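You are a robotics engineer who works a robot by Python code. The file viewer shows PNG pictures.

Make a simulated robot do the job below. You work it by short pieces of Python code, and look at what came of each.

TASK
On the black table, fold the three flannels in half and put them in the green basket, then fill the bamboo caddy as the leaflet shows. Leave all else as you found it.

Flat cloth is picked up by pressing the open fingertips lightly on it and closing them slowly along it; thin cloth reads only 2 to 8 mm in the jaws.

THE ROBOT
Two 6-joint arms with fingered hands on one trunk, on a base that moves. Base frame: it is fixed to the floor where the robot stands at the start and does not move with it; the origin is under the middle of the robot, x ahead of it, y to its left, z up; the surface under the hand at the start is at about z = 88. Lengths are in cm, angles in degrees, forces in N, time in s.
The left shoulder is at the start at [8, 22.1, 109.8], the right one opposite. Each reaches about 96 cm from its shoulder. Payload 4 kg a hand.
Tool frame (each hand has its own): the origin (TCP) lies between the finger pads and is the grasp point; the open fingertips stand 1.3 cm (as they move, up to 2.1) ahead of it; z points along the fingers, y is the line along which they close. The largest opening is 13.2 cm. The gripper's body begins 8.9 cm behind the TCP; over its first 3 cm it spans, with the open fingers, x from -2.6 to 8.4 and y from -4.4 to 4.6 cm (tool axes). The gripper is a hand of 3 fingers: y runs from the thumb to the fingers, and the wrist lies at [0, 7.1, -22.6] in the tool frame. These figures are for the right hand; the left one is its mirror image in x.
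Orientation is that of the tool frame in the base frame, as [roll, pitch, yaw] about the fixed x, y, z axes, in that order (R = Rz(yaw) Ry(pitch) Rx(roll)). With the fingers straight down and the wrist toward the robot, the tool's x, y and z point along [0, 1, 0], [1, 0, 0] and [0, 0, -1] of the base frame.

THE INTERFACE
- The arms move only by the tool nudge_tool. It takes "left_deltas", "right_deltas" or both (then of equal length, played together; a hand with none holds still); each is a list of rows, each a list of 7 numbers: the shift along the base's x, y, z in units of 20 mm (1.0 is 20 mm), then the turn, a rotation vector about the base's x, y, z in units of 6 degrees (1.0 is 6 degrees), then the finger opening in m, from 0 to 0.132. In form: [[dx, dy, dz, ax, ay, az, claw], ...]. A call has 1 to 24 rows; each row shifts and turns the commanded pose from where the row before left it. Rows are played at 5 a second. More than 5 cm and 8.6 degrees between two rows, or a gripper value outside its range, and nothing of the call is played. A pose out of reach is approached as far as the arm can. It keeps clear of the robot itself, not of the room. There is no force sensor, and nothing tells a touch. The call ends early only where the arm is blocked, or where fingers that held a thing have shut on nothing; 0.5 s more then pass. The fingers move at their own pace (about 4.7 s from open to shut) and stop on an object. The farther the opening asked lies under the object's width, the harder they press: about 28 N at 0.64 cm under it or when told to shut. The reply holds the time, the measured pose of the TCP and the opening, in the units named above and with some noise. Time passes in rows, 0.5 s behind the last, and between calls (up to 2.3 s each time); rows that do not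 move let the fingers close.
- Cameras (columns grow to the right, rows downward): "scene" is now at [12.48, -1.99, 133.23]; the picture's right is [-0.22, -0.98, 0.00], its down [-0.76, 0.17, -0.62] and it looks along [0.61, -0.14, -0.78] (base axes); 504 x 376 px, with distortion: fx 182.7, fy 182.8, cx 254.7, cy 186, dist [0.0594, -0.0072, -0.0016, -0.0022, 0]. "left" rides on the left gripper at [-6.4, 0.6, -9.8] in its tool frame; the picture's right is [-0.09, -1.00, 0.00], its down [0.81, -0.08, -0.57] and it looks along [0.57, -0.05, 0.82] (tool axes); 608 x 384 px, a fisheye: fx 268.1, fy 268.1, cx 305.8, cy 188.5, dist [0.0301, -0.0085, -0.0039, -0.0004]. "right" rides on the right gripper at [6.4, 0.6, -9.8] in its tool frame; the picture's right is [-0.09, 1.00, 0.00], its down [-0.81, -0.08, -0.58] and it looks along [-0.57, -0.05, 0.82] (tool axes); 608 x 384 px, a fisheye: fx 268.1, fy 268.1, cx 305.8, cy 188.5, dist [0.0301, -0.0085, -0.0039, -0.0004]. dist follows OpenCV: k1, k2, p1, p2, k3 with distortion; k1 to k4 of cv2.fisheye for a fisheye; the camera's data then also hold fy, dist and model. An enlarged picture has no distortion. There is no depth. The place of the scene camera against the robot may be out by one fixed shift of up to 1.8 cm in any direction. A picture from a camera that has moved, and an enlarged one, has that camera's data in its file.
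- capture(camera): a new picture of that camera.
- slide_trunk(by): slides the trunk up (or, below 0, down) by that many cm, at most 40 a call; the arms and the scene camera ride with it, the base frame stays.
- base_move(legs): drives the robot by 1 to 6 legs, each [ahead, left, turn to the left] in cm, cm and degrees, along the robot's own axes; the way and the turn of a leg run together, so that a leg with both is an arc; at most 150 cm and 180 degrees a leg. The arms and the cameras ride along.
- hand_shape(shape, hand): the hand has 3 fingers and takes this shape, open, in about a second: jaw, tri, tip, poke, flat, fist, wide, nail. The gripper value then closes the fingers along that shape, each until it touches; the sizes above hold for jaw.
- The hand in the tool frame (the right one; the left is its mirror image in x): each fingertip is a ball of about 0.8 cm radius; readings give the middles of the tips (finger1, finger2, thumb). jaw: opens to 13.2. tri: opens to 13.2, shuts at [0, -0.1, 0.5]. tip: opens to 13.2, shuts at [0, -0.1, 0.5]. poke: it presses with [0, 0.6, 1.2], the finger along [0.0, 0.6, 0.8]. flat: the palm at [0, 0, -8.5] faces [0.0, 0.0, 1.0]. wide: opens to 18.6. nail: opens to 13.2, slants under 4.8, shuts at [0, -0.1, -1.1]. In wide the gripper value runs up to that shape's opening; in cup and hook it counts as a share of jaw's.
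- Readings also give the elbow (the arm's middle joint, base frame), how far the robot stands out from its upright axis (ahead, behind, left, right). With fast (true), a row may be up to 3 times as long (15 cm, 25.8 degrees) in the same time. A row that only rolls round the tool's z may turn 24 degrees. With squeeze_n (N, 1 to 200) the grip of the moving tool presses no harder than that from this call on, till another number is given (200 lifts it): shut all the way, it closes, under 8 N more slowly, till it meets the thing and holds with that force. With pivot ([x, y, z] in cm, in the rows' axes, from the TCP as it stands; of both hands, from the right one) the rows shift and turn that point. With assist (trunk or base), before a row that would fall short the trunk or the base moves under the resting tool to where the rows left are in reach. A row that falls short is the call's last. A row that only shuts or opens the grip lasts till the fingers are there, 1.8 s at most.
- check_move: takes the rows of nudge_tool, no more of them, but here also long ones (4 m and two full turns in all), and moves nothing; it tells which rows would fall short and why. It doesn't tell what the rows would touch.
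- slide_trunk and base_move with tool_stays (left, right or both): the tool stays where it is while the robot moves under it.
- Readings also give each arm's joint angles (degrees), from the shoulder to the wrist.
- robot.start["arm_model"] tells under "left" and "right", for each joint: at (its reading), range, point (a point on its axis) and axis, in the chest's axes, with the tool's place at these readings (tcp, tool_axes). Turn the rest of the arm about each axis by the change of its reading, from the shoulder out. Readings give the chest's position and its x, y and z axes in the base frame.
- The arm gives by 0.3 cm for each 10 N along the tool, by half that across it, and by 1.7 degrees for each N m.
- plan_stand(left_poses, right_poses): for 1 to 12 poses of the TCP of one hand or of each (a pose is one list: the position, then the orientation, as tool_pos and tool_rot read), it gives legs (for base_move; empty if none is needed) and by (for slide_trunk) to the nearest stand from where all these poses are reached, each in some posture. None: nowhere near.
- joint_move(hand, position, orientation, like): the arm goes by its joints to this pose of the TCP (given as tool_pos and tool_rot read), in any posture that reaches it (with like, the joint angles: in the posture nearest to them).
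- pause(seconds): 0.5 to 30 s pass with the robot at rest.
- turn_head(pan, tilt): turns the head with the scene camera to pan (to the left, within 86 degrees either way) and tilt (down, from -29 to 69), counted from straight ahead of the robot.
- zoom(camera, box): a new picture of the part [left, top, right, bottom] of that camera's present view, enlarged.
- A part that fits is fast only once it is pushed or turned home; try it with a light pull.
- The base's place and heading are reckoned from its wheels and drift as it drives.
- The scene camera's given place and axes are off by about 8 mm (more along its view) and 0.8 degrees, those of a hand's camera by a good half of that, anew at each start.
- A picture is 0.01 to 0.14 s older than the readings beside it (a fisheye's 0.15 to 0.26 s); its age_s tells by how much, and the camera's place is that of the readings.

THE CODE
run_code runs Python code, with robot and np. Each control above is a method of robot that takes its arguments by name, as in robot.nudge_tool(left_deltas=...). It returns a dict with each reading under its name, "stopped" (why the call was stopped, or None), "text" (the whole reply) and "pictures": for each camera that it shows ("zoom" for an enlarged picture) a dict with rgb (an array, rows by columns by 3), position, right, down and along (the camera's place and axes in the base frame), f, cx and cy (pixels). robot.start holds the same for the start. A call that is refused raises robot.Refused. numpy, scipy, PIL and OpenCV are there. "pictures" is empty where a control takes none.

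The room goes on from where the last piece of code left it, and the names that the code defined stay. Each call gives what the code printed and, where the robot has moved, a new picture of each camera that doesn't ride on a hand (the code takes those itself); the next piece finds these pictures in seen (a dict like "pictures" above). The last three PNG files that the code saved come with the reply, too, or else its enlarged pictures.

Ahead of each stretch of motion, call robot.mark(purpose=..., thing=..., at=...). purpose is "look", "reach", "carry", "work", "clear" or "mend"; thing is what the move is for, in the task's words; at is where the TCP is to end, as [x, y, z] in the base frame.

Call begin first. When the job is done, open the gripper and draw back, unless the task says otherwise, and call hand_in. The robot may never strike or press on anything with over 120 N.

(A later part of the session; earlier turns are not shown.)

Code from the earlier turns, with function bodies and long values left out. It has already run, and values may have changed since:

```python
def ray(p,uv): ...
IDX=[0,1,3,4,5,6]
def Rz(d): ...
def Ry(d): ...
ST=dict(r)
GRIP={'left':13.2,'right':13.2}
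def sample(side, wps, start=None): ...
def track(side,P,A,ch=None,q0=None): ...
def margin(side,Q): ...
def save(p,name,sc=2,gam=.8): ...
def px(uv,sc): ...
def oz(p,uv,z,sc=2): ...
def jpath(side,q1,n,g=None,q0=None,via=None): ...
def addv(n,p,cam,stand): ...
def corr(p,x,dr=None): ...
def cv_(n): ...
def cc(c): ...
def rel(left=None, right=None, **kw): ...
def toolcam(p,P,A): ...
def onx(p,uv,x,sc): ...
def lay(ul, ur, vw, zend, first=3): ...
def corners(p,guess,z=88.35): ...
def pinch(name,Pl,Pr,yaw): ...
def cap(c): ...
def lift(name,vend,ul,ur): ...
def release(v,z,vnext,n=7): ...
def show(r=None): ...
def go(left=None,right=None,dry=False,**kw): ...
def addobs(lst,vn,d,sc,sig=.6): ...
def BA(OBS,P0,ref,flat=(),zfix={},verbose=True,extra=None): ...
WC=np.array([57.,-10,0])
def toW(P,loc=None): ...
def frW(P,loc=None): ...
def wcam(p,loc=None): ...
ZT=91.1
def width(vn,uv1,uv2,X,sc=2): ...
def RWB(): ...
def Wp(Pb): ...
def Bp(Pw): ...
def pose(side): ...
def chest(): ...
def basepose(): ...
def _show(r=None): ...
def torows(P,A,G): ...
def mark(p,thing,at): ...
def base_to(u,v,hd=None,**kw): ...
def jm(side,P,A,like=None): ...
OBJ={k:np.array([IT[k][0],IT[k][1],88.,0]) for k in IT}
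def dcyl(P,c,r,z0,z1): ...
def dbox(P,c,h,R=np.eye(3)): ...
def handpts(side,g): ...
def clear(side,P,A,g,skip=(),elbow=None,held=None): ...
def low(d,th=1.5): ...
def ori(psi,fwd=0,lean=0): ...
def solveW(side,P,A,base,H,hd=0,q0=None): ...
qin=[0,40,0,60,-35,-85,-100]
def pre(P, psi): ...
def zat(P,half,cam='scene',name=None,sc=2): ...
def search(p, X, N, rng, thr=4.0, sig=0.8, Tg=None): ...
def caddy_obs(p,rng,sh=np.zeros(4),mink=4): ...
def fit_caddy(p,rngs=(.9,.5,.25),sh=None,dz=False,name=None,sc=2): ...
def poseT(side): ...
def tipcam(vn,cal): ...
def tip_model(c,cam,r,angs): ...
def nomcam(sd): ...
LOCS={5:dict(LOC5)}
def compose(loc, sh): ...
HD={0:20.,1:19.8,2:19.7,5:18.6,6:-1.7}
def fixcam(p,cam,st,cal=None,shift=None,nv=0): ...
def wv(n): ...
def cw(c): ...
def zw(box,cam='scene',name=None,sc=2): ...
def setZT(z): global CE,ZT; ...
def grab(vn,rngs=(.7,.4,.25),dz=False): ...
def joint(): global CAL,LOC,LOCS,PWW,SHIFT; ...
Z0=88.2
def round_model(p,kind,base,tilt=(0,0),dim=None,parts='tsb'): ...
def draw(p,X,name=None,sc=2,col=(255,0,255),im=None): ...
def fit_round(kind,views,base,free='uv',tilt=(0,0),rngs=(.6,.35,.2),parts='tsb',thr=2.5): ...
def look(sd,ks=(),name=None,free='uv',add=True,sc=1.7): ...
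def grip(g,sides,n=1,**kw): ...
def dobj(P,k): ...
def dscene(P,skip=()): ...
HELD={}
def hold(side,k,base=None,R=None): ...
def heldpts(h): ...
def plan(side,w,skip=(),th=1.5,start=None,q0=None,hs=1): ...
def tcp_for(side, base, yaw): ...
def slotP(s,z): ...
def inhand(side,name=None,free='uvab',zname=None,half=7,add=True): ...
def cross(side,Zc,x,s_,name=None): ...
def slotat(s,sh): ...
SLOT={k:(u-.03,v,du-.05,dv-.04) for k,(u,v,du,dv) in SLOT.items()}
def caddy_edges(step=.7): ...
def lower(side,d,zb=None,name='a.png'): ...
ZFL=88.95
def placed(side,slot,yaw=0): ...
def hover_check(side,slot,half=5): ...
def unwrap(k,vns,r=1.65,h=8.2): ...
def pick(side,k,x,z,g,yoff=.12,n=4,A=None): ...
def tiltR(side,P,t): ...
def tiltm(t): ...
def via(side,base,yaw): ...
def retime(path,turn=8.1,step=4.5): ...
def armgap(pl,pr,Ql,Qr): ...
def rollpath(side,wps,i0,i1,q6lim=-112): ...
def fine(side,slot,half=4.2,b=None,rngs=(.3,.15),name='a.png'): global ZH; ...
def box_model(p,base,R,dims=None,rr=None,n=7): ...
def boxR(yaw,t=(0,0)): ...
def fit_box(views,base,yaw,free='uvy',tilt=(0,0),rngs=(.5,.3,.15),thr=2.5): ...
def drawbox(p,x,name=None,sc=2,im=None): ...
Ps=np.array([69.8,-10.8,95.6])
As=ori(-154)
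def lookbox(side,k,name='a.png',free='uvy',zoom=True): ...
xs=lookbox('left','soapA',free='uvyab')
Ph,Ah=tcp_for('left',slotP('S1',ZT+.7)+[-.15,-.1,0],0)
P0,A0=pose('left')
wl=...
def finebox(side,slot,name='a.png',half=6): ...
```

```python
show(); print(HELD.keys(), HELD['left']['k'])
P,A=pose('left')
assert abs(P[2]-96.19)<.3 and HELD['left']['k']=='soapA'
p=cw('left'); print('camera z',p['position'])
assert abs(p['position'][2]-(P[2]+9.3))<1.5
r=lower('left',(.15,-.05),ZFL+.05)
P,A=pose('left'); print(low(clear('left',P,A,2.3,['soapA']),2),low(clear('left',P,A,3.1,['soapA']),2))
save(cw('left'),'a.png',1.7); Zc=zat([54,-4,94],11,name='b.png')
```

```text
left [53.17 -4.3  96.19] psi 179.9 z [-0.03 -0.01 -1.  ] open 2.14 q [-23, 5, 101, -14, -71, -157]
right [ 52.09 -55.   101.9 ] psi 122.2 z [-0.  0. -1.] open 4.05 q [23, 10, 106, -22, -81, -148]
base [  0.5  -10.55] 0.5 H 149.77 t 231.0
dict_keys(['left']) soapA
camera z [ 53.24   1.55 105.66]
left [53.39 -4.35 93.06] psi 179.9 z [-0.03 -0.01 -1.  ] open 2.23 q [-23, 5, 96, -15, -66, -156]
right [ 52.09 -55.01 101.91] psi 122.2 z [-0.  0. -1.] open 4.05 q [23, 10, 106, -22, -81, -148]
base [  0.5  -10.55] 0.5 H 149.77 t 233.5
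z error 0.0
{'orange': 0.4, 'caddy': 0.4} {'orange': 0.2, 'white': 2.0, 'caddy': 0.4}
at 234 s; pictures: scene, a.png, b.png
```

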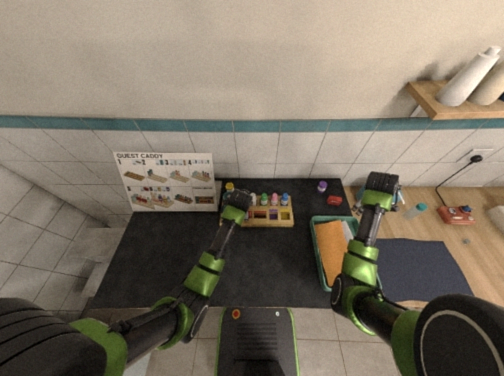

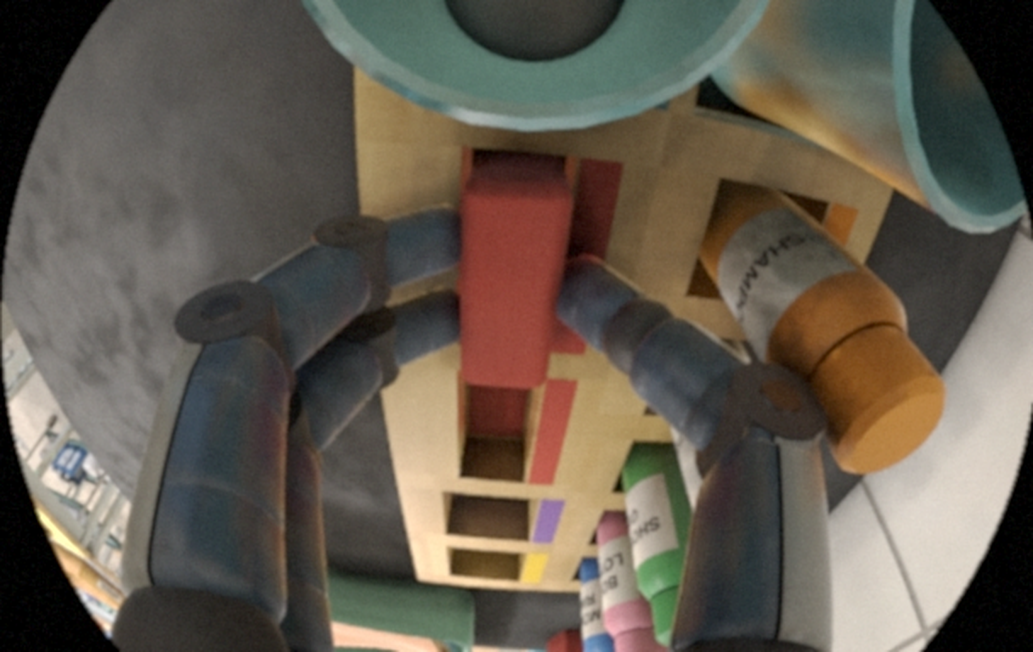

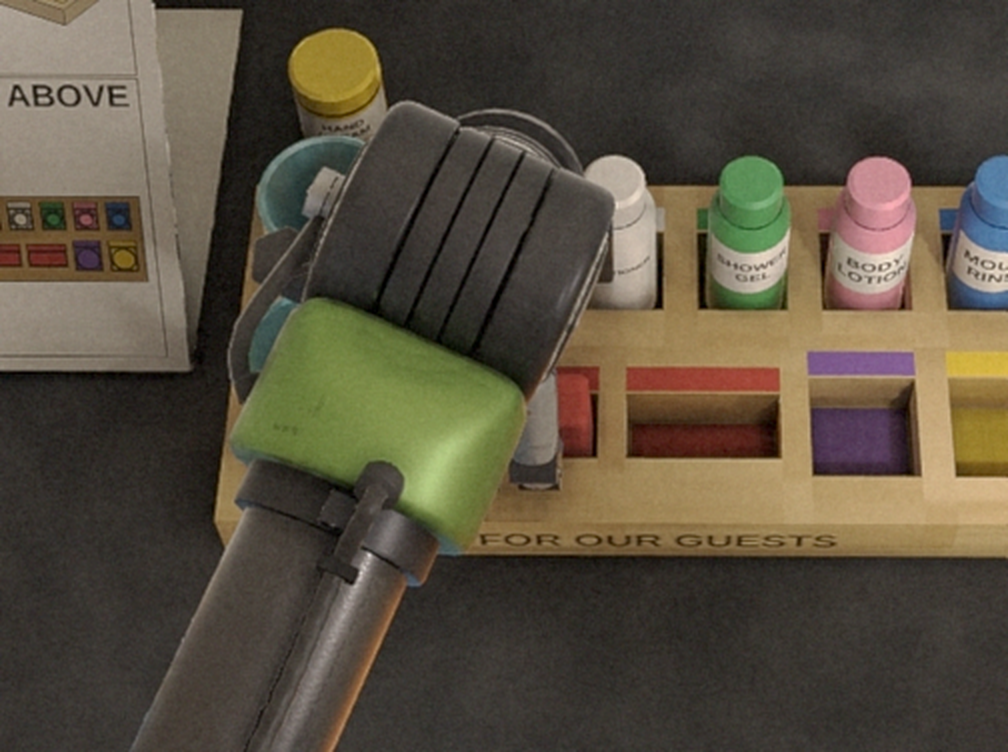

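```python
placed('left','S1')
for bv in (-31,-34):
    print('base v',bv)
    for n,sd,P,A,g in (('soapB','right',(62.6,-50,92.25),ori(168.5),3.7),('soapB','right',(62.6,-50,100),ori(168.5),3.7),('soapB','right',(53.4,-11.8,93),ori(180),3.1),('soapB','right',(53.4,-11.8,99),ori(180),3.1),
        ('purple','right',(70.2,-45,93.5),ori(142),5.4),('purple','right',(53.4,-18.3,94.3),ori(150),4.6),('yellow','left',(69.3,4.2,93.5),ori(-118),5.2),('yellow','left',(69.3,4.2,105),ori(-118),4),('yellow','left',(53.4,-24.1,94.3),ori(-128),4.6),('yellow','left',(53.4,-24.1,105),ori(-128),4),('x','left',(47,14,101),ori(-115),5)):
        q,e,el=solveW(sd,P,A,(.5,bv),149.8,.5,qin); print('  ',n,q[IDX].round(0),'' if e<.05 else 'ERR %.1f'%e,'' if margin(sd,q).min()>3 else 'LIM',low(clear(sd,np.array(P),A,g,skip=(n,),elbow=el),2))
P0,A0=pose('left')
wl=[(1,P0+[-.1,0,0],A0,2.7),(2,P0+[-.2,0,0],A0,3.1),(2,P0+[-.25,0,2.3],A0,3.1),(4,[51.5,-3.5,100.5],ori(-170),3.6),(8,[47,15,101],ori(-115),5.2)]
plan('left',wl,skip=['soapA']); go(left=wl,dry=True)
```

```text
base v -31
   soapB [  -5.   13.   84.  -13.  -59. -160.]   {}
   soapB [  -5.   15.   95.  -11.  -71. -163.]   {}
   soapB [ -47.   29.   62.  -32.  -65. -125.]   {'green': 0.5, 'white': 1.7, 'caddy': 0.4}
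   soapB [ -47.   29.   72.  -30.  -74. -131.]   {}
   purple [ -12.   31.   59.  -33.  -66. -122.]   {}
   purple [ -45.   26.   69.  -39.  -84. -105.]   {'pink': 1.2, 'caddy': 1.7}
   yellow [   6.   33.   56.  -35.  -68. -117.]   {'caddy': 1.6, 'leaflet': 1.5}
   yellow [   6.   34.   74.  -32.  -83. -128.]   {'leaflet': 0.8}
   yellow [ -28.   11.   90.  -39.  -92. -105.]   {'caddy': 1.7}
   yellow [ -28.   15.  103.  -41. -105. -116.]   {}
   x [  24.    4.  111.  -25.  -83. -144.]   {}
base v -34
   soapB [  -9.   14.   83.  -15.  -60. -156.]   {}
   soapB [  -9.   15.   94.  -14.  -72. -160.]   {}
   soapB [ -49.   33.   54.  -33.  -64. -122.]   {'green': 0.5, 'white': 1.7, 'caddy': 0.4}
   soapB [ -49.   33.   66.  -31.  -73. -128.]   {}
   purple [ -15.   33.   56.  -34.  -67. -119.]   {}
   purple [ -47.   30.   63.  -39.  -84. -101.]   {'pink': 1.2, 'caddy': 1.7}
   yellow [   9.   34.   54.  -34.  -65. -120.]   {'caddy': 1.6, 'leaflet': 1.5}
   yellow [   9.   34.   73.  -31.  -81. -130.]   {'leaflet': 0.8}
   yellow [ -24.    9.   92.  -38.  -90. -108.]   {'caddy': 1.7}
   yellow [ -24.   13.  106.  -40. -104. -119.]   {}
   x [  28.    6.  108.  -23.  -81. -147.]   {}
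left rows 17 step 3.7 turn 6.9 margins [ 82.  65.  31. 127.  18.  15.] dq 6.0 clear {'orange': 0.4, 'caddy': 0.4} held {}
left margins [ 82.  65.  31. 127.  18.  15.] end [  -5.   -1.    0.  116.  -37.  -97. -121.] maxstep 6.0
every row is in reach
at 234 s; pictures: scene
```

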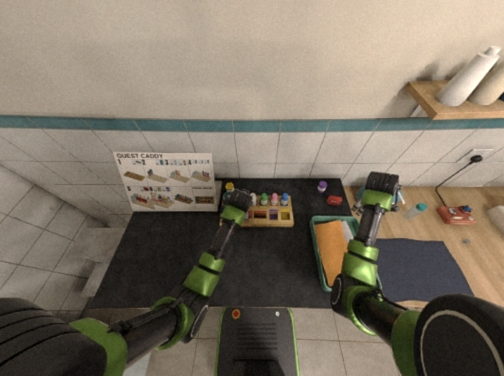

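```python
mark('clear','soap',[47,15,101])
r=go(left=wl)
Zc=zat([57,-10,93],21,name='a.png'); print('caddy before',fit_caddy(Zc,(.5,.25)))
if r['ok']:
    mark('reach','soap',[62.6,-50,92.3])
    r=base_to(.5,-29.8,tool_stays='both')
    STAND=7; HD[7]=HD[6]; LOCS[7]=dict(LOCS[6]); LOC=LOCS[7]
    Zc=zat([57,-10,93],21); sh,a,n=fit_caddy(Zc,name='b.png'); print('caddy after',sh,a,n)
    for sd in ('left','right'): print(sd,fit_caddy(cw(sd),(.7,.4,.25),sh=sh))
```

```text
left [ 46.96  14.95 100.97] psi -115.1 z [ 0.01  0.   -1.  ] open 5.17 q [-6, -2, 117, -38, -97, -121]
right [ 52.09 -55.   101.91] psi 122.2 z [-0.  0. -1.] open 4.05 q [23, 10, 106, -22, -81, -148]
base [  0.5  -10.55] 0.5 H 149.77 t 238.4
caddy before (array([-0.06, -0.2 ,  0.03, -0.  ]), 210, 288)
left [ 47.24  15.18 100.92] psi -115.3 z [ 0.01  0.   -1.  ] open 5.17 q [24, 4, 111, -25, -82, -144]
right [ 52.07 -54.77 101.94] psi 122.1 z [ 0.  0. -1.] open 4.05 q [-3, 5, 112, -34, -94, -128]
base [  0.94 -29.68] 0.6 H 149.77 t 243.0
caddy after [ 0.05  0.02 -0.14 -0.  ] 177 271
left (array([ 0.04, -0.04,  0.33,  0.  ]), 33, 60)
right (array([-0.26,  0.12,  0.23, -0.  ]), 71, 139)
at 243 s; pictures: scene, a.png, b.png
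```

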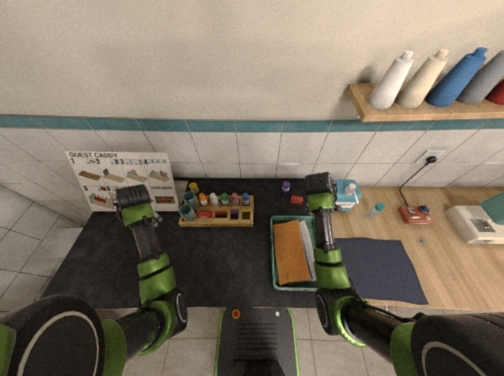

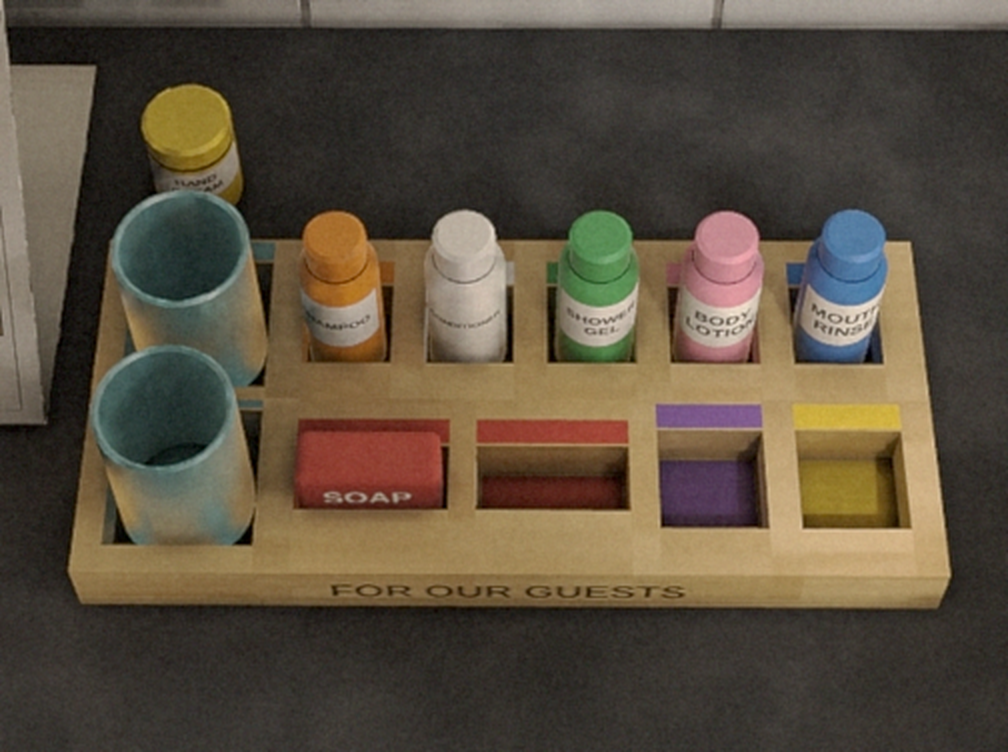

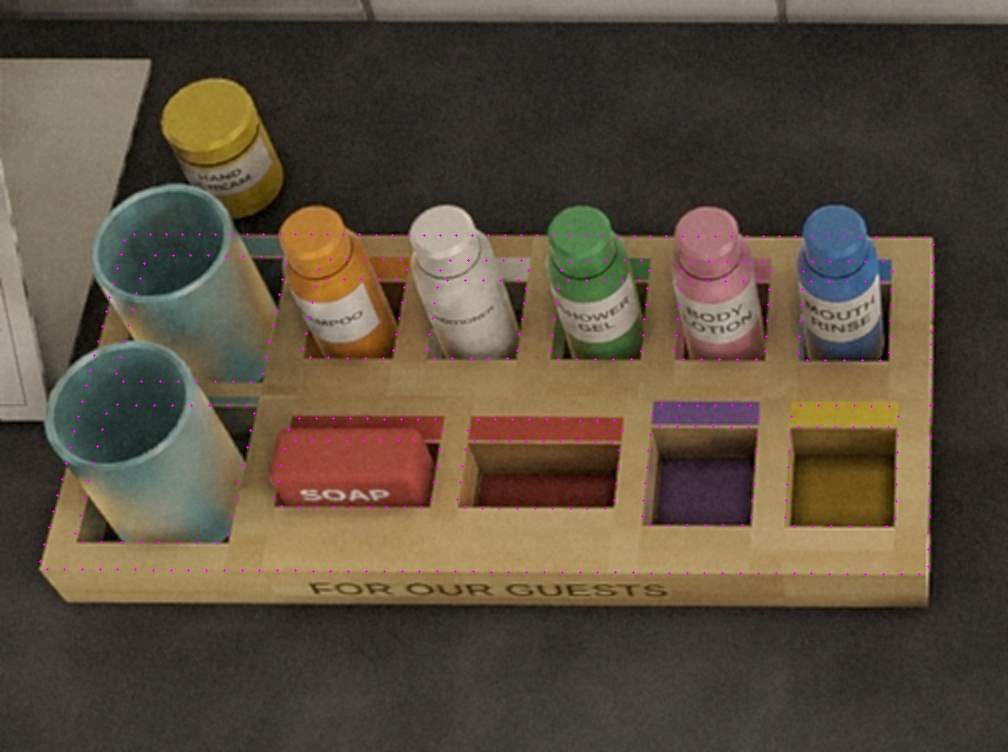

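```python
Zr=zat([66,-50,92],16,name='b.png')
xb,q=fit_box([Zr],OBJ['soapB'],-11.5); xp,q2=fit_round('j',[Zr],OBJ['purple']); print(xb[:4],q,xp[:3],q2)
print('refill left foot',oz(wv('Z3a'),[(628,283),(597,195)],80))
OBJ['purple'][:2]=xp[:2]
Ps=np.array([xb[0],xb[1],95.6]); As=ori(180+xb[3]); OBJ['soapB'][:]=xb[:4]
wr=[(5,[60.5,-51,100],ori(156),4.2),(4,Ps,As,4.2)]
plan('right',wr,th=3)
if go(right=wr,dry=True): r=go(right=wr)
xs=lookbox('right','soapB')
```

```text
[ 62.54 -49.94  88.2  -11.48] 42/42 [ 70.48 -45.01  88.2 ] 46/46
refill left foot [[ 62.52 -68.43  80.  ]
 [ 72.26 -68.43  80.  ]]
right rows 9 step 2.5 turn 6.8 margins [103.  71.  36. 130.  21.   8.] dq 6.0 clear {'soapB': 2.1} held {}
right margins [103.  71.  36. 130.  21.   8.] end [  -3.   14.    0.   89.  -11.  -64. -164.] maxstep 6.0
every row is in reach
left [ 47.24  15.15 100.93] psi -115.3 z [ 0.01  0.   -1.  ] open 5.17 q [24, 4, 112, -25, -82, -144]
right [ 62.54 -50.01  95.64] psi 168.5 z [-0. -0. -1.] open 4.05 q [-3, 14, 90, -11, -65, -164]
base [  0.94 -29.68] 0.6 H 149.76 t 245.5
soapB [ 62.48 -49.84  88.2  -11.36   0.     0.     2.4    5.8    4.5    0.3 ] 43/44 was [ 62.54 -49.94  88.2  -11.48]
at 245 s; pictures: scene, b.png, a.png
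```

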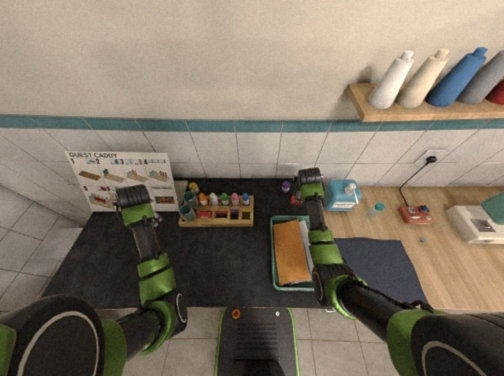

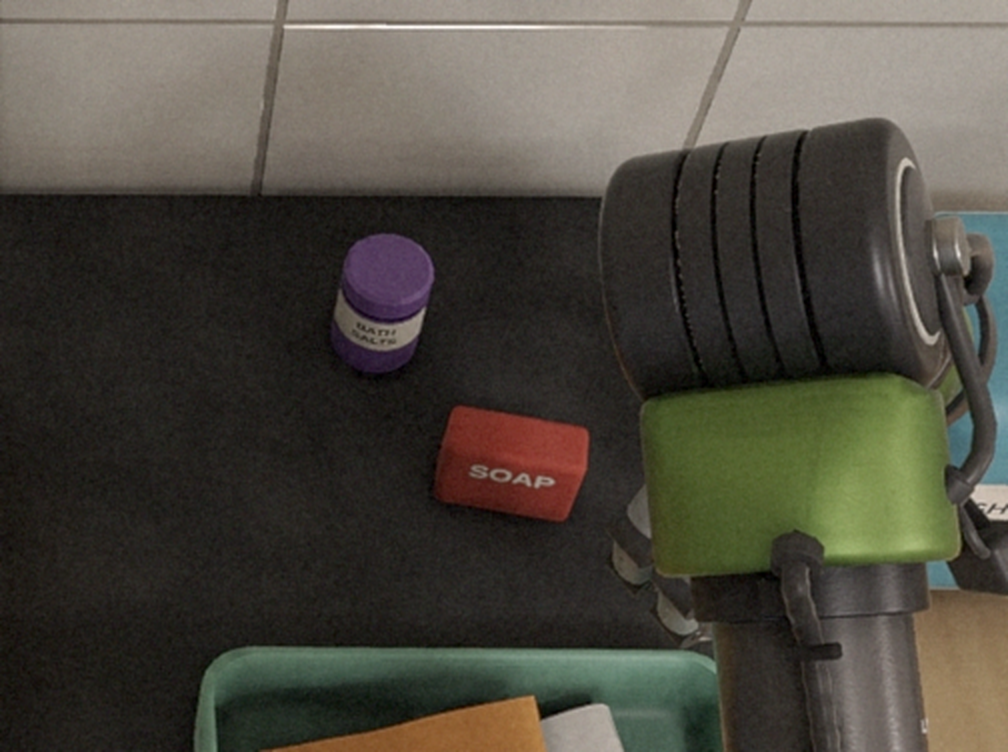

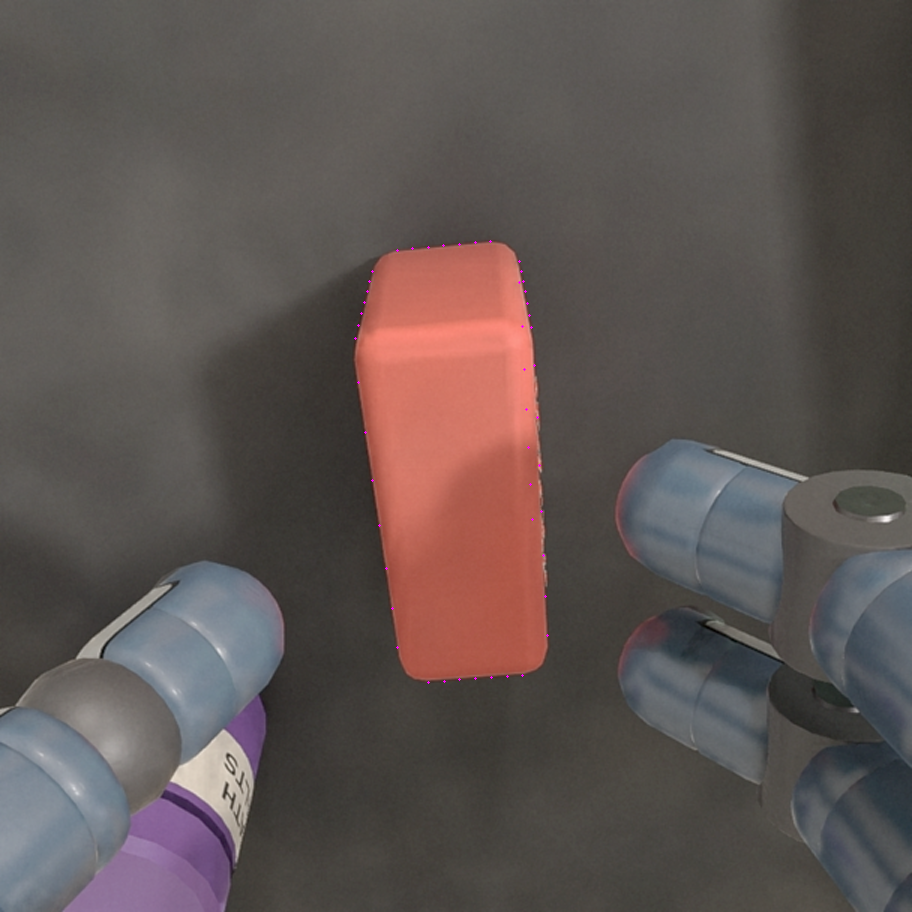

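```python
OBJ['soapB'][3]=xs[3]
r=pick('right','soapB',xs,92.25,3.6,yoff=-.05,A=ori(180+xs[3]))
xs=lookbox('right','soapB',name='b.png',free='uvyab')
OBJ['soapB'][:]=[*xs[:3],xs[3]]; hold('right','soapB',xs[:3],boxR(xs[3],xs[4:6]*.7))
Ph,Ah=tcp_for('right',slotP('S2',ZT+.7)+[-.1,-.05,0],0); P0,A0=pose('right')
wr=[(3,P0+[-.4,.8,4],A0,0),(4,*via('right',[56.5,-37,94.3],-7),0),(5,*via('right',[52.6,-20,94],-1),0),(3,Ph+[-.3,-.7,1],Ah,0),(2,Ph,Ah,0)]
Qr=plan('right',wr,hs=2,th=2.5); wl=[(17,None,None,None)]
print('arm gap',armgap(sample('left',wl),sample('right',wr),track('left',*sample('left',wl)[:2]),Qr))
mark('carry','soap',Ph-[0,0,3.1])
if 1.8<ST['right_opening']<2.7 and go(right=wr,dry=True):
    r=go(right=wr); o,x,s3=finebox('right','S2'); save(cw('right'),'c.png',1.7)
```

```text
right rows 4 step 0.8 turn 0.1 margins [104.  79.  58. 153.  51.   8.] dq 1.0 clear {} held {}
left [ 47.24  15.16 100.92] psi -115.3 z [ 0.01  0.   -1.  ] open 5.17 q [24, 4, 112, -25, -82, -144]
right [ 62.45 -49.93  92.17] psi 168.5 z [ 0.01 -0.   -1.  ] open 3.61 q [-3, 13, 85, -11, -59, -162]
base [  0.94 -29.68] 0.6 H 149.76 t 247.5
left [ 47.25  15.15 100.92] psi -115.3 z [ 0.01  0.   -1.  ] open 5.17 q [24, 4, 112, -25, -82, -144]
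right [ 62.46 -49.94  92.16] psi 168.5 z [ 0.01 -0.   -1.  ] open 2.05 q [-3, 13, 85, -11, -59, -162]
base [  0.94 -29.68] 0.6 H 149.76 t 248.9
[[[1.21, 1.84, 0.42], [-1.17, 1.8, 0.53], [-0.05, -1.82, 0.5]]]
soapB [ 62.3  -49.78  88.2  -10.93   2.32  -1.78   2.4    5.8    4.5    0.3 ] 38/42 was [ 62.48 -49.84  88.2  -11.36]
right rows 17 step 4.2 turn 1.2 margins [ 60.  74.  47. 131.  40.   9.] dq 6.0 clear {'green': 1.8} held {'soapA': 1.7, 'caddy': 0.7, 'basket': 1.6}
arm gap (np.float64(7.3), 17)
right margins [ 60.  74.  47. 131.  40.   9.] end [ -47.   26.    0.   71.  -33.  -70. -128.] maxstep 6.0
every row is in reach
left [ 47.23  15.22 100.89] psi -115.3 z [ 0.01  0.   -1.  ] open 5.17 q [24, 4, 112, -25, -82, -144]
right [ 53.32 -11.83  96.03] psi 179.5 z [ 0.03 -0.01 -1.  ] open 2.05 q [-47, 26, 72, -32, -70, -129]
base [  0.94 -29.68] 0.6 H 149.77 t 253.0
caddy wide [ 0.1   0.07 -0.06 -0.  ] 94 161
soap [ 53.25 -11.71  92.07   0.21   0.72  -0.8 ] 37/40 caddy [ 0.08  0.09 -0.1  -0.  ] 43 60 off [-0.2  -0.04] yaw off 0.3
at 253 s; pictures: scene, b.png, a.png, c.png
```

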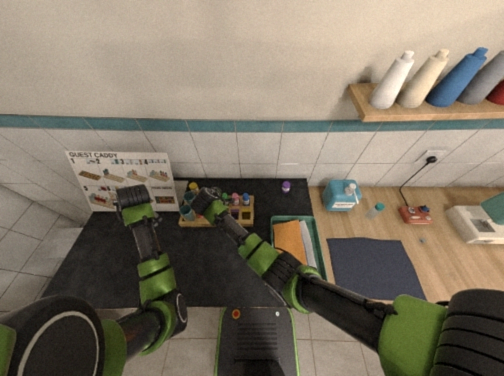

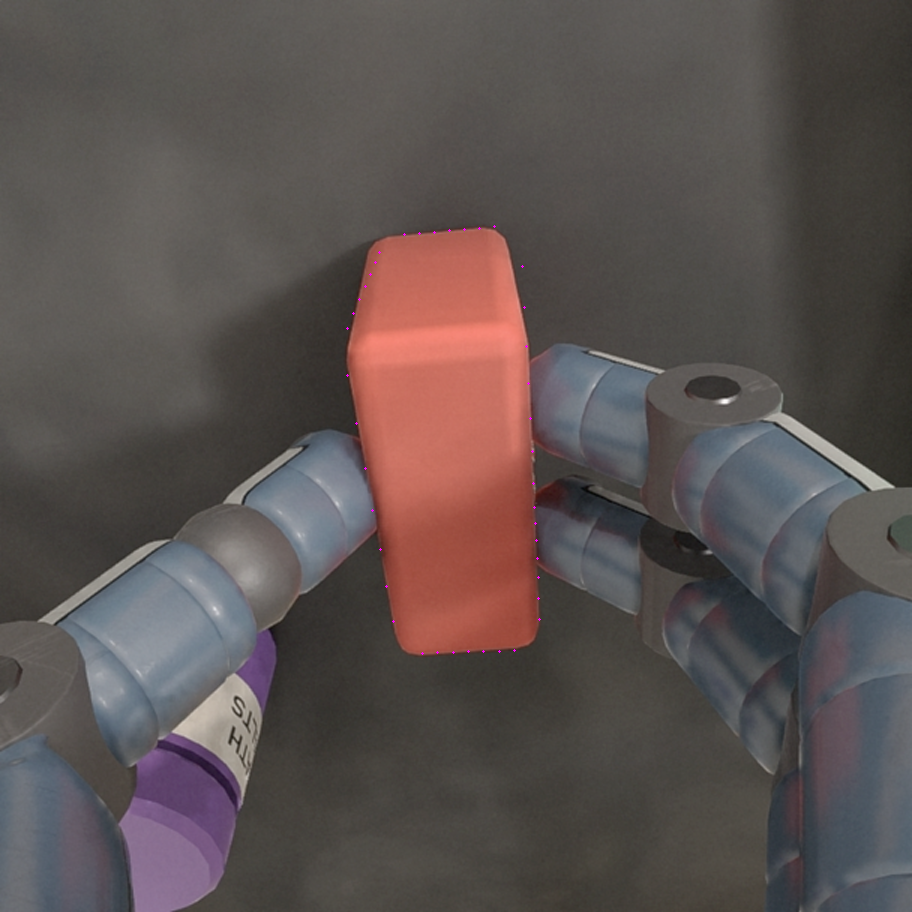

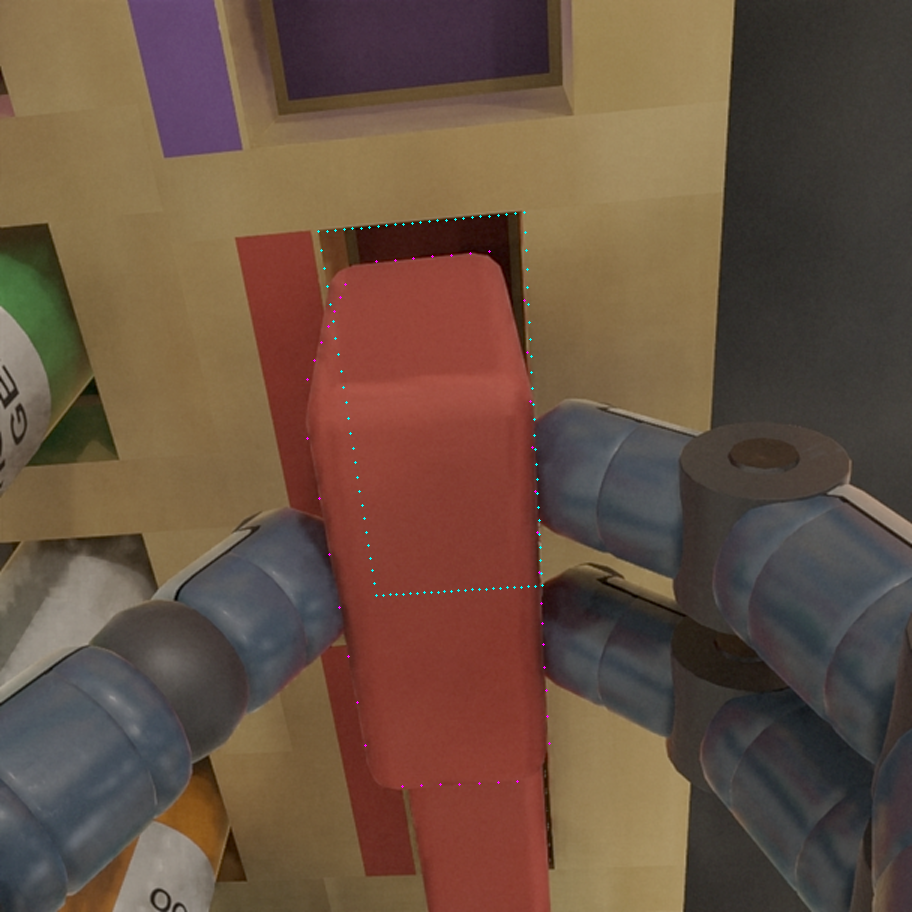

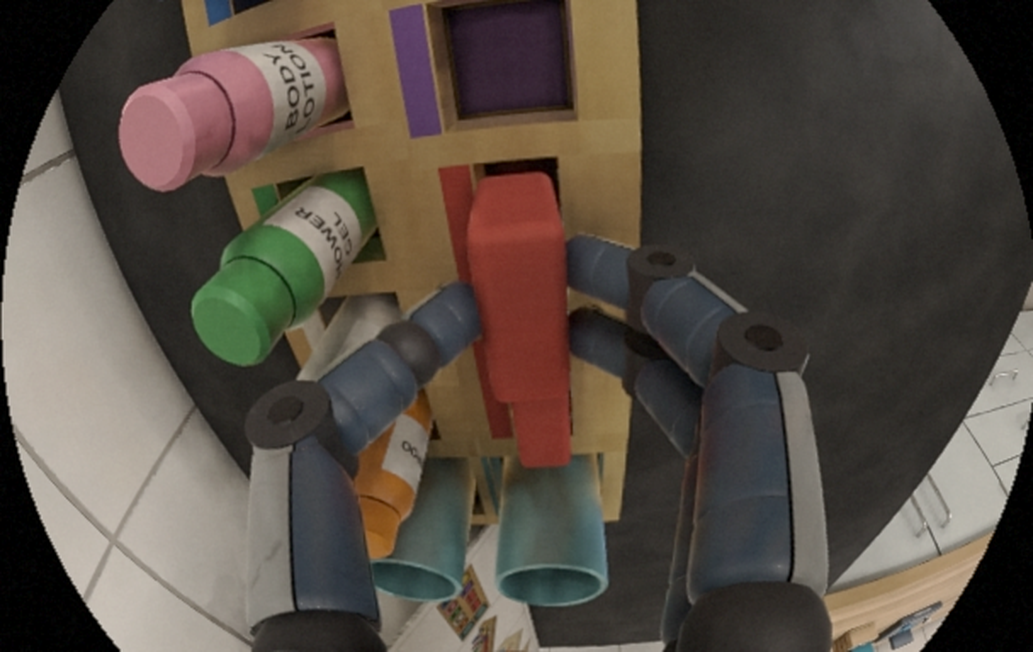

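```python
h=HELD['right']; P,A=pose('right'); b_=A@h['b']+P
Zh=zat(b_+[0,0,1],6,'right'); save(Zh,'a.png',1.5)
def ony(p,uv,y,sc):
    D=ray(p,px(uv,sc)); t=(y-p['position'][1])/D[:,1]; return p['position']+D*t[:,None]
print('cam',Zh['position'])
print('far side',ony(Zh,[(331,283),(321,335),(309,405)],-14.35,1.5)); print('near side',ony(Zh,[(503,272),(516,330),(530,392)],-14.35,1.5))
print('pocket',oz(Zh,[(320,230),(524,211)],ZT,1.5))
for t0 in (-2,-1,0):
    x,q=fit_box([Zh],b_+[.2,0,0],0,'uvyab',(t0,0),rngs=(.2,.12,.08),thr=1.0); print(x[:6],q)
drawbox(Zh,x,'b.png',1.5);
```

```text
cam [ 52.25 -18.7  106.35]
far side [[ 54.69 -14.35  92.2 ]
 [ 54.57 -14.35  94.21]
 [ 54.42 -14.35  96.29]]
near side [[ 52.32 -14.35  92.39]
 [ 52.2  -14.35  94.6 ]
 [ 52.1  -14.35  96.4 ]]
pocket [[ 54.88 -14.85  91.33]
 [ 51.98 -14.84  91.33]]
[ 53.56 -11.77  92.07  -0.44  -3.72   2.28] 42/42
[ 53.25 -11.68  92.07   0.19   0.88  -2.54] 37/37
[ 53.3  -11.95  92.07   1.62   1.23  10.49] 37/38
at 253 s; pictures: a.png, b.png
```

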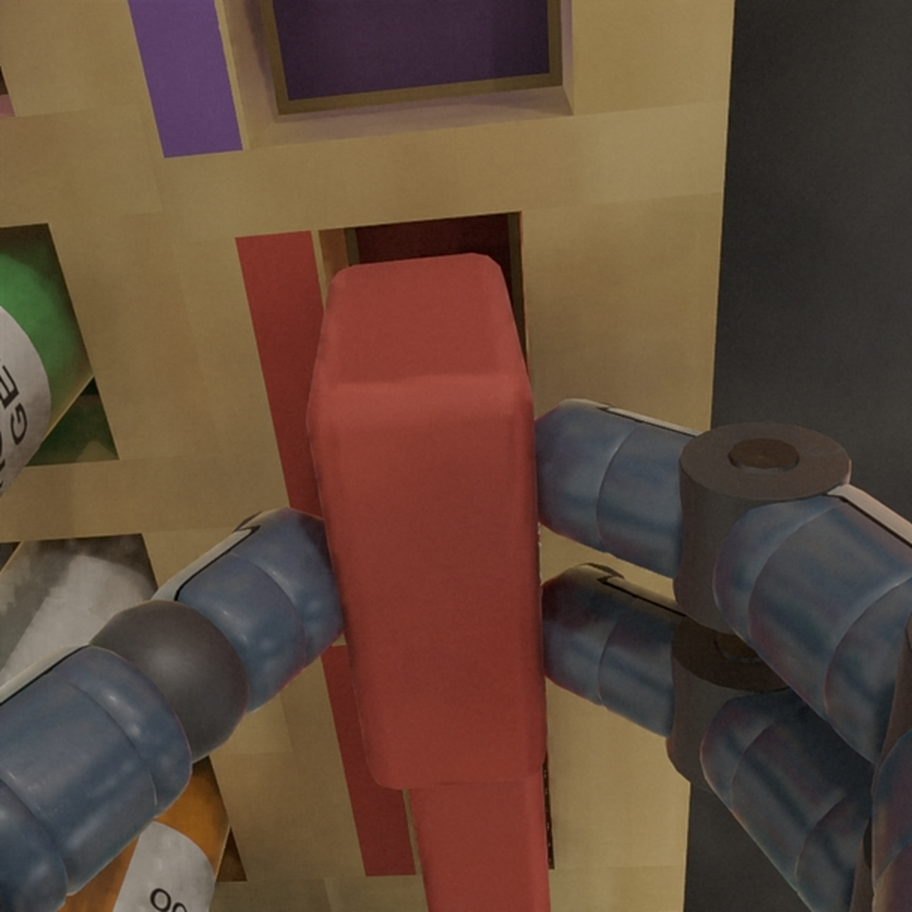

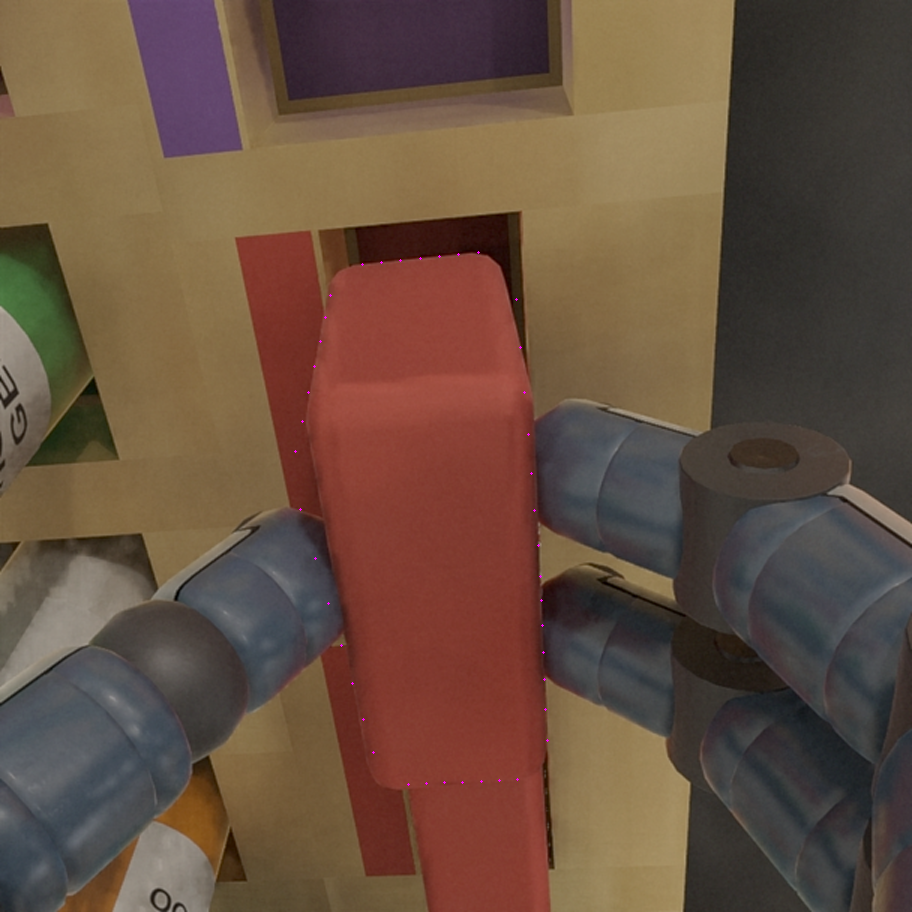

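```python
P,A=pose('right'); foot=np.array([53.53,-11.76,b_[2]]); Rr=Ry(2.2)
A1=Rr@A; P1=Rr@(P-foot)+foot+[-.09,.04,0]
w=[(2,P1+[0,0,(ZT+.35)-b_[2]],A1,0),(3,P1+[0,0,(ZT-.7)-b_[2]],A1,0),(4,P1+[0,0,ZFL+.08-b_[2]],A1,0)]
plan('right',w); r=go(right=w); print('z error',round(pose('right')[0][2]-w[-1][1][2],2))
save(cw('right'),'a.png',1.7)
```

```text
right rows 9 step 0.4 turn 1.1 margins [ 60.  92.  63. 132.  45.  43.] dq 1.0 clear {'green': 0.7, 'caddy': 0.4} held {'table': 0.8, 'caddy': -1.5}
left [ 47.23  15.21 100.9 ] psi -115.3 z [ 0.01  0.   -1.  ] open 5.17 q [24, 4, 112, -25, -82, -144]
right [ 53.33 -11.82  92.97] psi 179.5 z [-0.   -0.01 -1.  ] open 2.12 q [-47, 27, 66, -31, -67, -127]
base [  0.94 -29.68] 0.6 H 149.77 t 255.4
z error -0.03
at 255 s; pictures: scene, a.png
```

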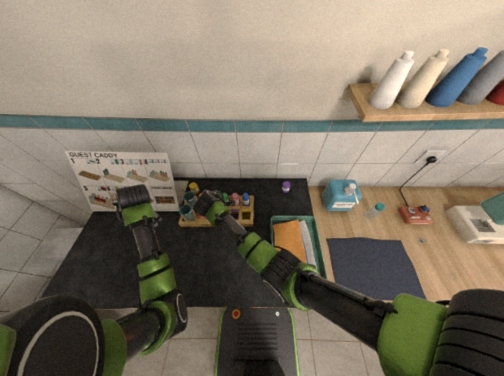

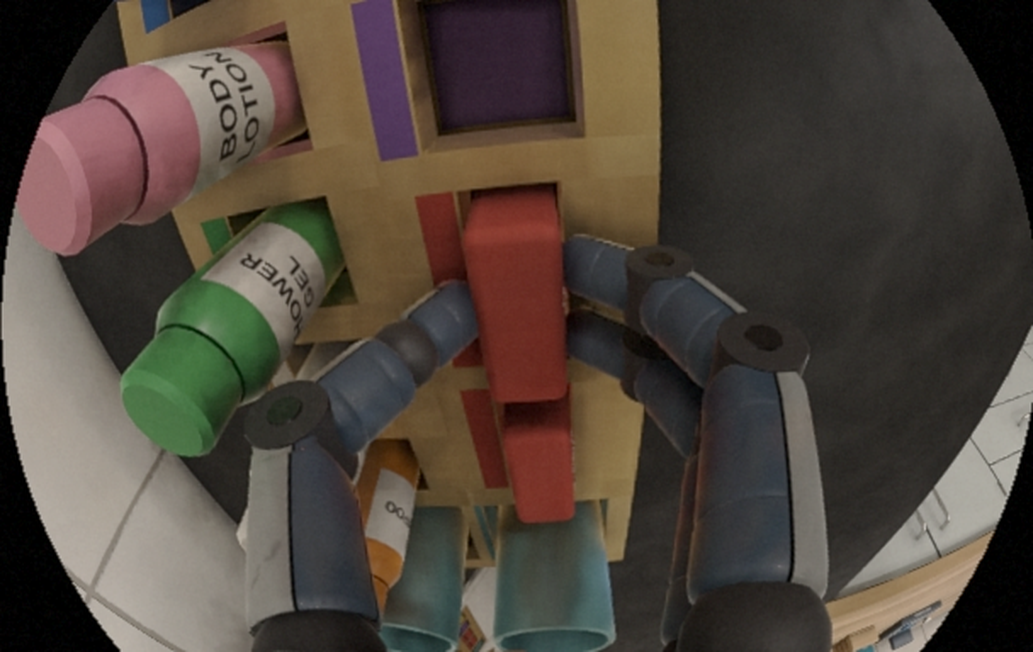

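```python
import inspect
p=cw('scene'); save(p,'a.png',2.2)
z=zat([56,-12,94],24,'scene','b.png')
print(pose('right')[0],pose('left')[0],HELD.keys(),GRIP)
print({k:np.round(v,2) for k,v in OBJ.items()})
print(SLOT)
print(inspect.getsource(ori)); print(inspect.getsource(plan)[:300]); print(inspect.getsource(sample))
```

```text
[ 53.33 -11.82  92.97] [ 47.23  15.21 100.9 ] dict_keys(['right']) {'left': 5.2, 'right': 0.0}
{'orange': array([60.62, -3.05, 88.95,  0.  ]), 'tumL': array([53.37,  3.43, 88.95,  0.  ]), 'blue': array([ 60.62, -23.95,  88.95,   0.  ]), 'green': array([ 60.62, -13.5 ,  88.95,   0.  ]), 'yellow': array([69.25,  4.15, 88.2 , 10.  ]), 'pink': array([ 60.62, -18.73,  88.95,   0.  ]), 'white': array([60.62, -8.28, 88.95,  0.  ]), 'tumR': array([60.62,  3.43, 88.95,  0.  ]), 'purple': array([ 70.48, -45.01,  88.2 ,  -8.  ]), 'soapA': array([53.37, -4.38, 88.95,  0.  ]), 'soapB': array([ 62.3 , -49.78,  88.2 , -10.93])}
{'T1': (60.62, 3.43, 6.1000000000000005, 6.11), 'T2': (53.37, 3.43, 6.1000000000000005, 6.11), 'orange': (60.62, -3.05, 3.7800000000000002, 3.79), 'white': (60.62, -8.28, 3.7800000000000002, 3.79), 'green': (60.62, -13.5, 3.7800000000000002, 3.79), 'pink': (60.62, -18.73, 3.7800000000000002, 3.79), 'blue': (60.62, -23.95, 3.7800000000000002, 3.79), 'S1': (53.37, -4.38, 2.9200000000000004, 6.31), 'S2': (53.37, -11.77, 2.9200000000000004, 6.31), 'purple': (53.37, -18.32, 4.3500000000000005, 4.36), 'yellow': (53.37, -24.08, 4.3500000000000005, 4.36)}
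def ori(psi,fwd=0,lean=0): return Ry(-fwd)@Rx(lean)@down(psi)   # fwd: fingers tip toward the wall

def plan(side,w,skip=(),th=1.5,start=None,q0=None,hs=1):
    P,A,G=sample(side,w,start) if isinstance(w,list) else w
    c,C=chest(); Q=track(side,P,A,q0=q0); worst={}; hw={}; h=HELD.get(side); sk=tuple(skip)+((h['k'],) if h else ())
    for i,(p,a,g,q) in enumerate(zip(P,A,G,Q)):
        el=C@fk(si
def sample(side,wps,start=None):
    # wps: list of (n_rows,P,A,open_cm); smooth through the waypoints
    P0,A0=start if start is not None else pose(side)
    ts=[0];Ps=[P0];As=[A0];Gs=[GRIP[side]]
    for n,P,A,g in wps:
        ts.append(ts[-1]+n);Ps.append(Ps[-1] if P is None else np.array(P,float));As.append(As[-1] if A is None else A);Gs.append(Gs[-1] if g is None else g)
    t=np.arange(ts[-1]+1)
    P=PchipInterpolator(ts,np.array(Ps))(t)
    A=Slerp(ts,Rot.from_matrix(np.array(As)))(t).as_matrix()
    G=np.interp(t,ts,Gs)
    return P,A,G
at 255 s; pictures: a.png, b.png
```

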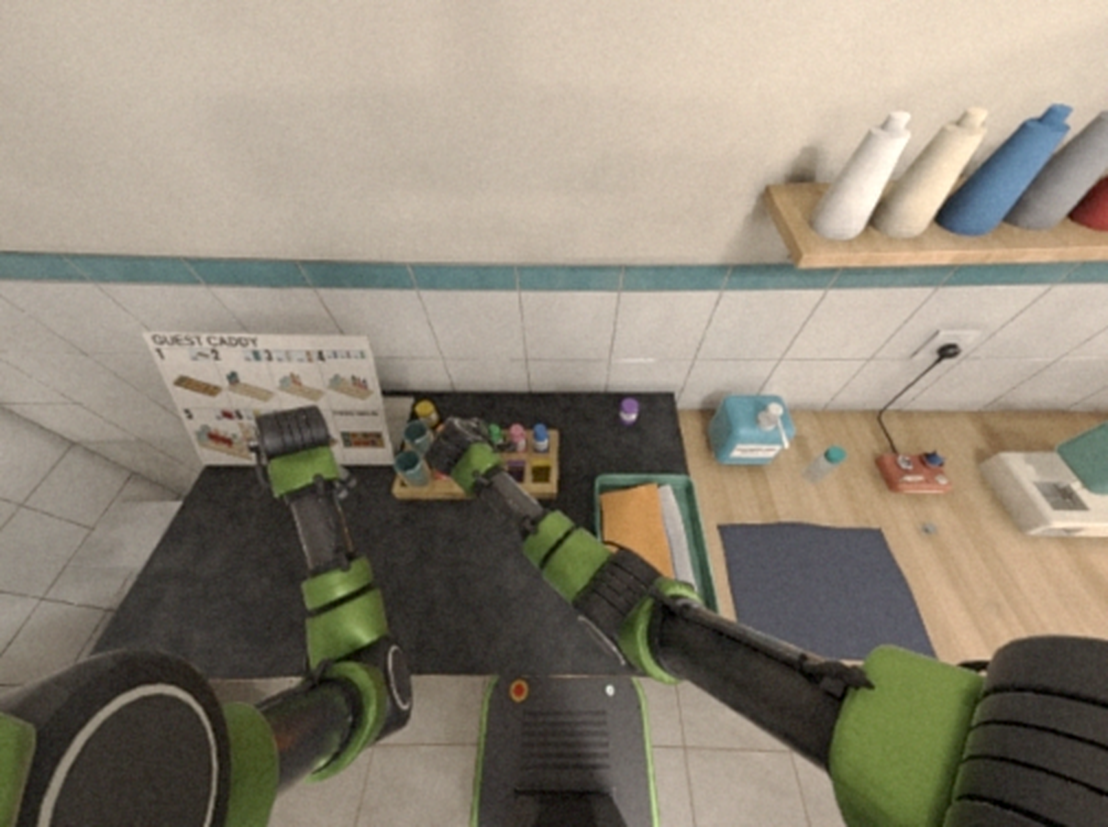

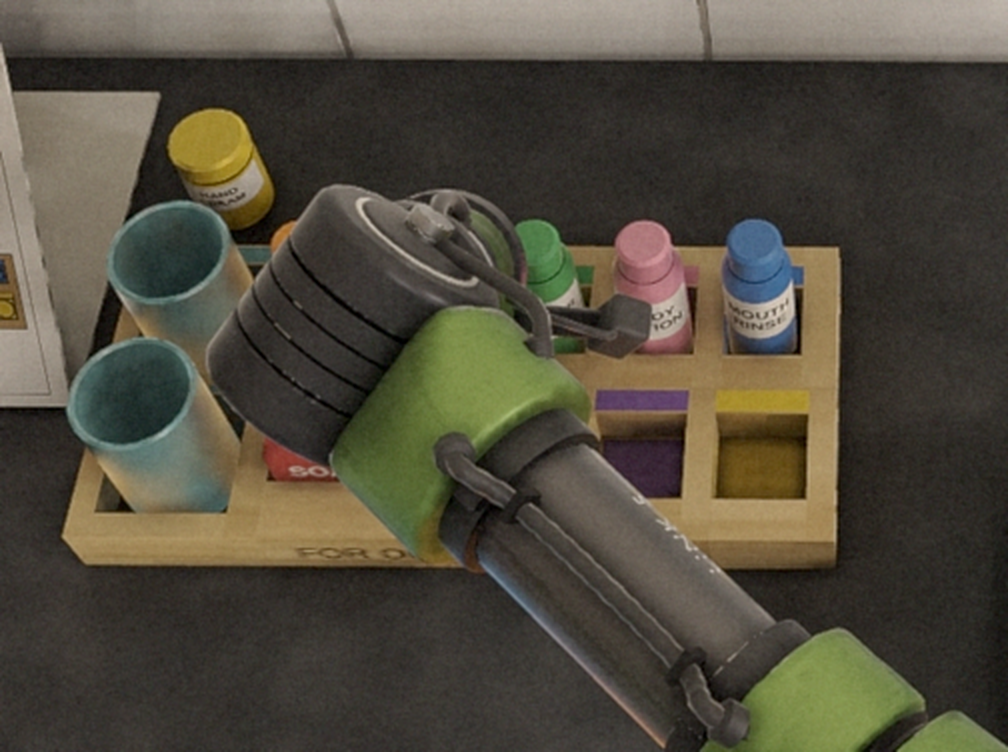

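```python
placed('right','S2')
P0,A0=pose('right')
w1=[(1,P0+[-.1,0,0],A0,2.7),(2,P0+[-.2,0,0],A0,3.1),(2,P0+[-.25,0,2.3],A0,3.1),(3,P0+[-.8,-.6,7.5],A0,3.1)]
Q=plan('right',w1,skip=['soapB'])
pj=OBJ['purple'][:3]
w2=[(3,[54,-21,103],ori(168),4.0),(4,[63,-36,102.5],ori(150),5.4),(3,[pj[0]-.6,pj[1]+.6,99.5],ori(142),5.4),(2,[pj[0],pj[1],96.6],ori(142),5.4)]
Q=plan('right',w1+w2,skip=['soapB'])
print(go(right=w1+w2,dry=True))
```

```text
right rows 8 step 2.0 turn 0.0 margins [ 60.  92.  63. 133.  37.  38.] dq 4.0 clear {'green': 0.7, 'caddy': 0.3} held {}
right rows 20 step 4.8 turn 4.5 margins [ 60.  86.  54. 133.  29.  38.] dq 7.0 clear {'green': 0.7, 'caddy': 0.3} held {}
right margins [ 60.  86.  54. 133.  29.  38.] end [ -10.   31.    0.   64.  -31.  -70. -127.] maxstep 7.0
every row is in reach
True
at 255 s; pictures: scene
```

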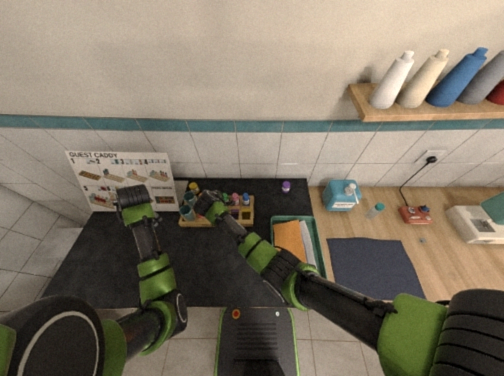

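```python
mark('clear','soap',w1[-1][1])
r=go(right=w1)
p=cw('right'); save(p,'a.png',1.7)
z=zat([53.4,-9,92],10,'right','b.png')
```

```text
left [ 47.23  15.21 100.9 ] psi -115.3 z [ 0.01  0.   -1.  ] open 5.17 q [24, 4, 112, -25, -82, -144]
right [ 52.55 -12.41 100.43] psi 179.5 z [-0.   -0.01 -1.  ] open 3.1 q [-47, 26, 80, -29, -78, -134]
base [  0.94 -29.68] 0.6 H 149.77 t 258.0
at 258 s; pictures: scene, a.png, b.png
```

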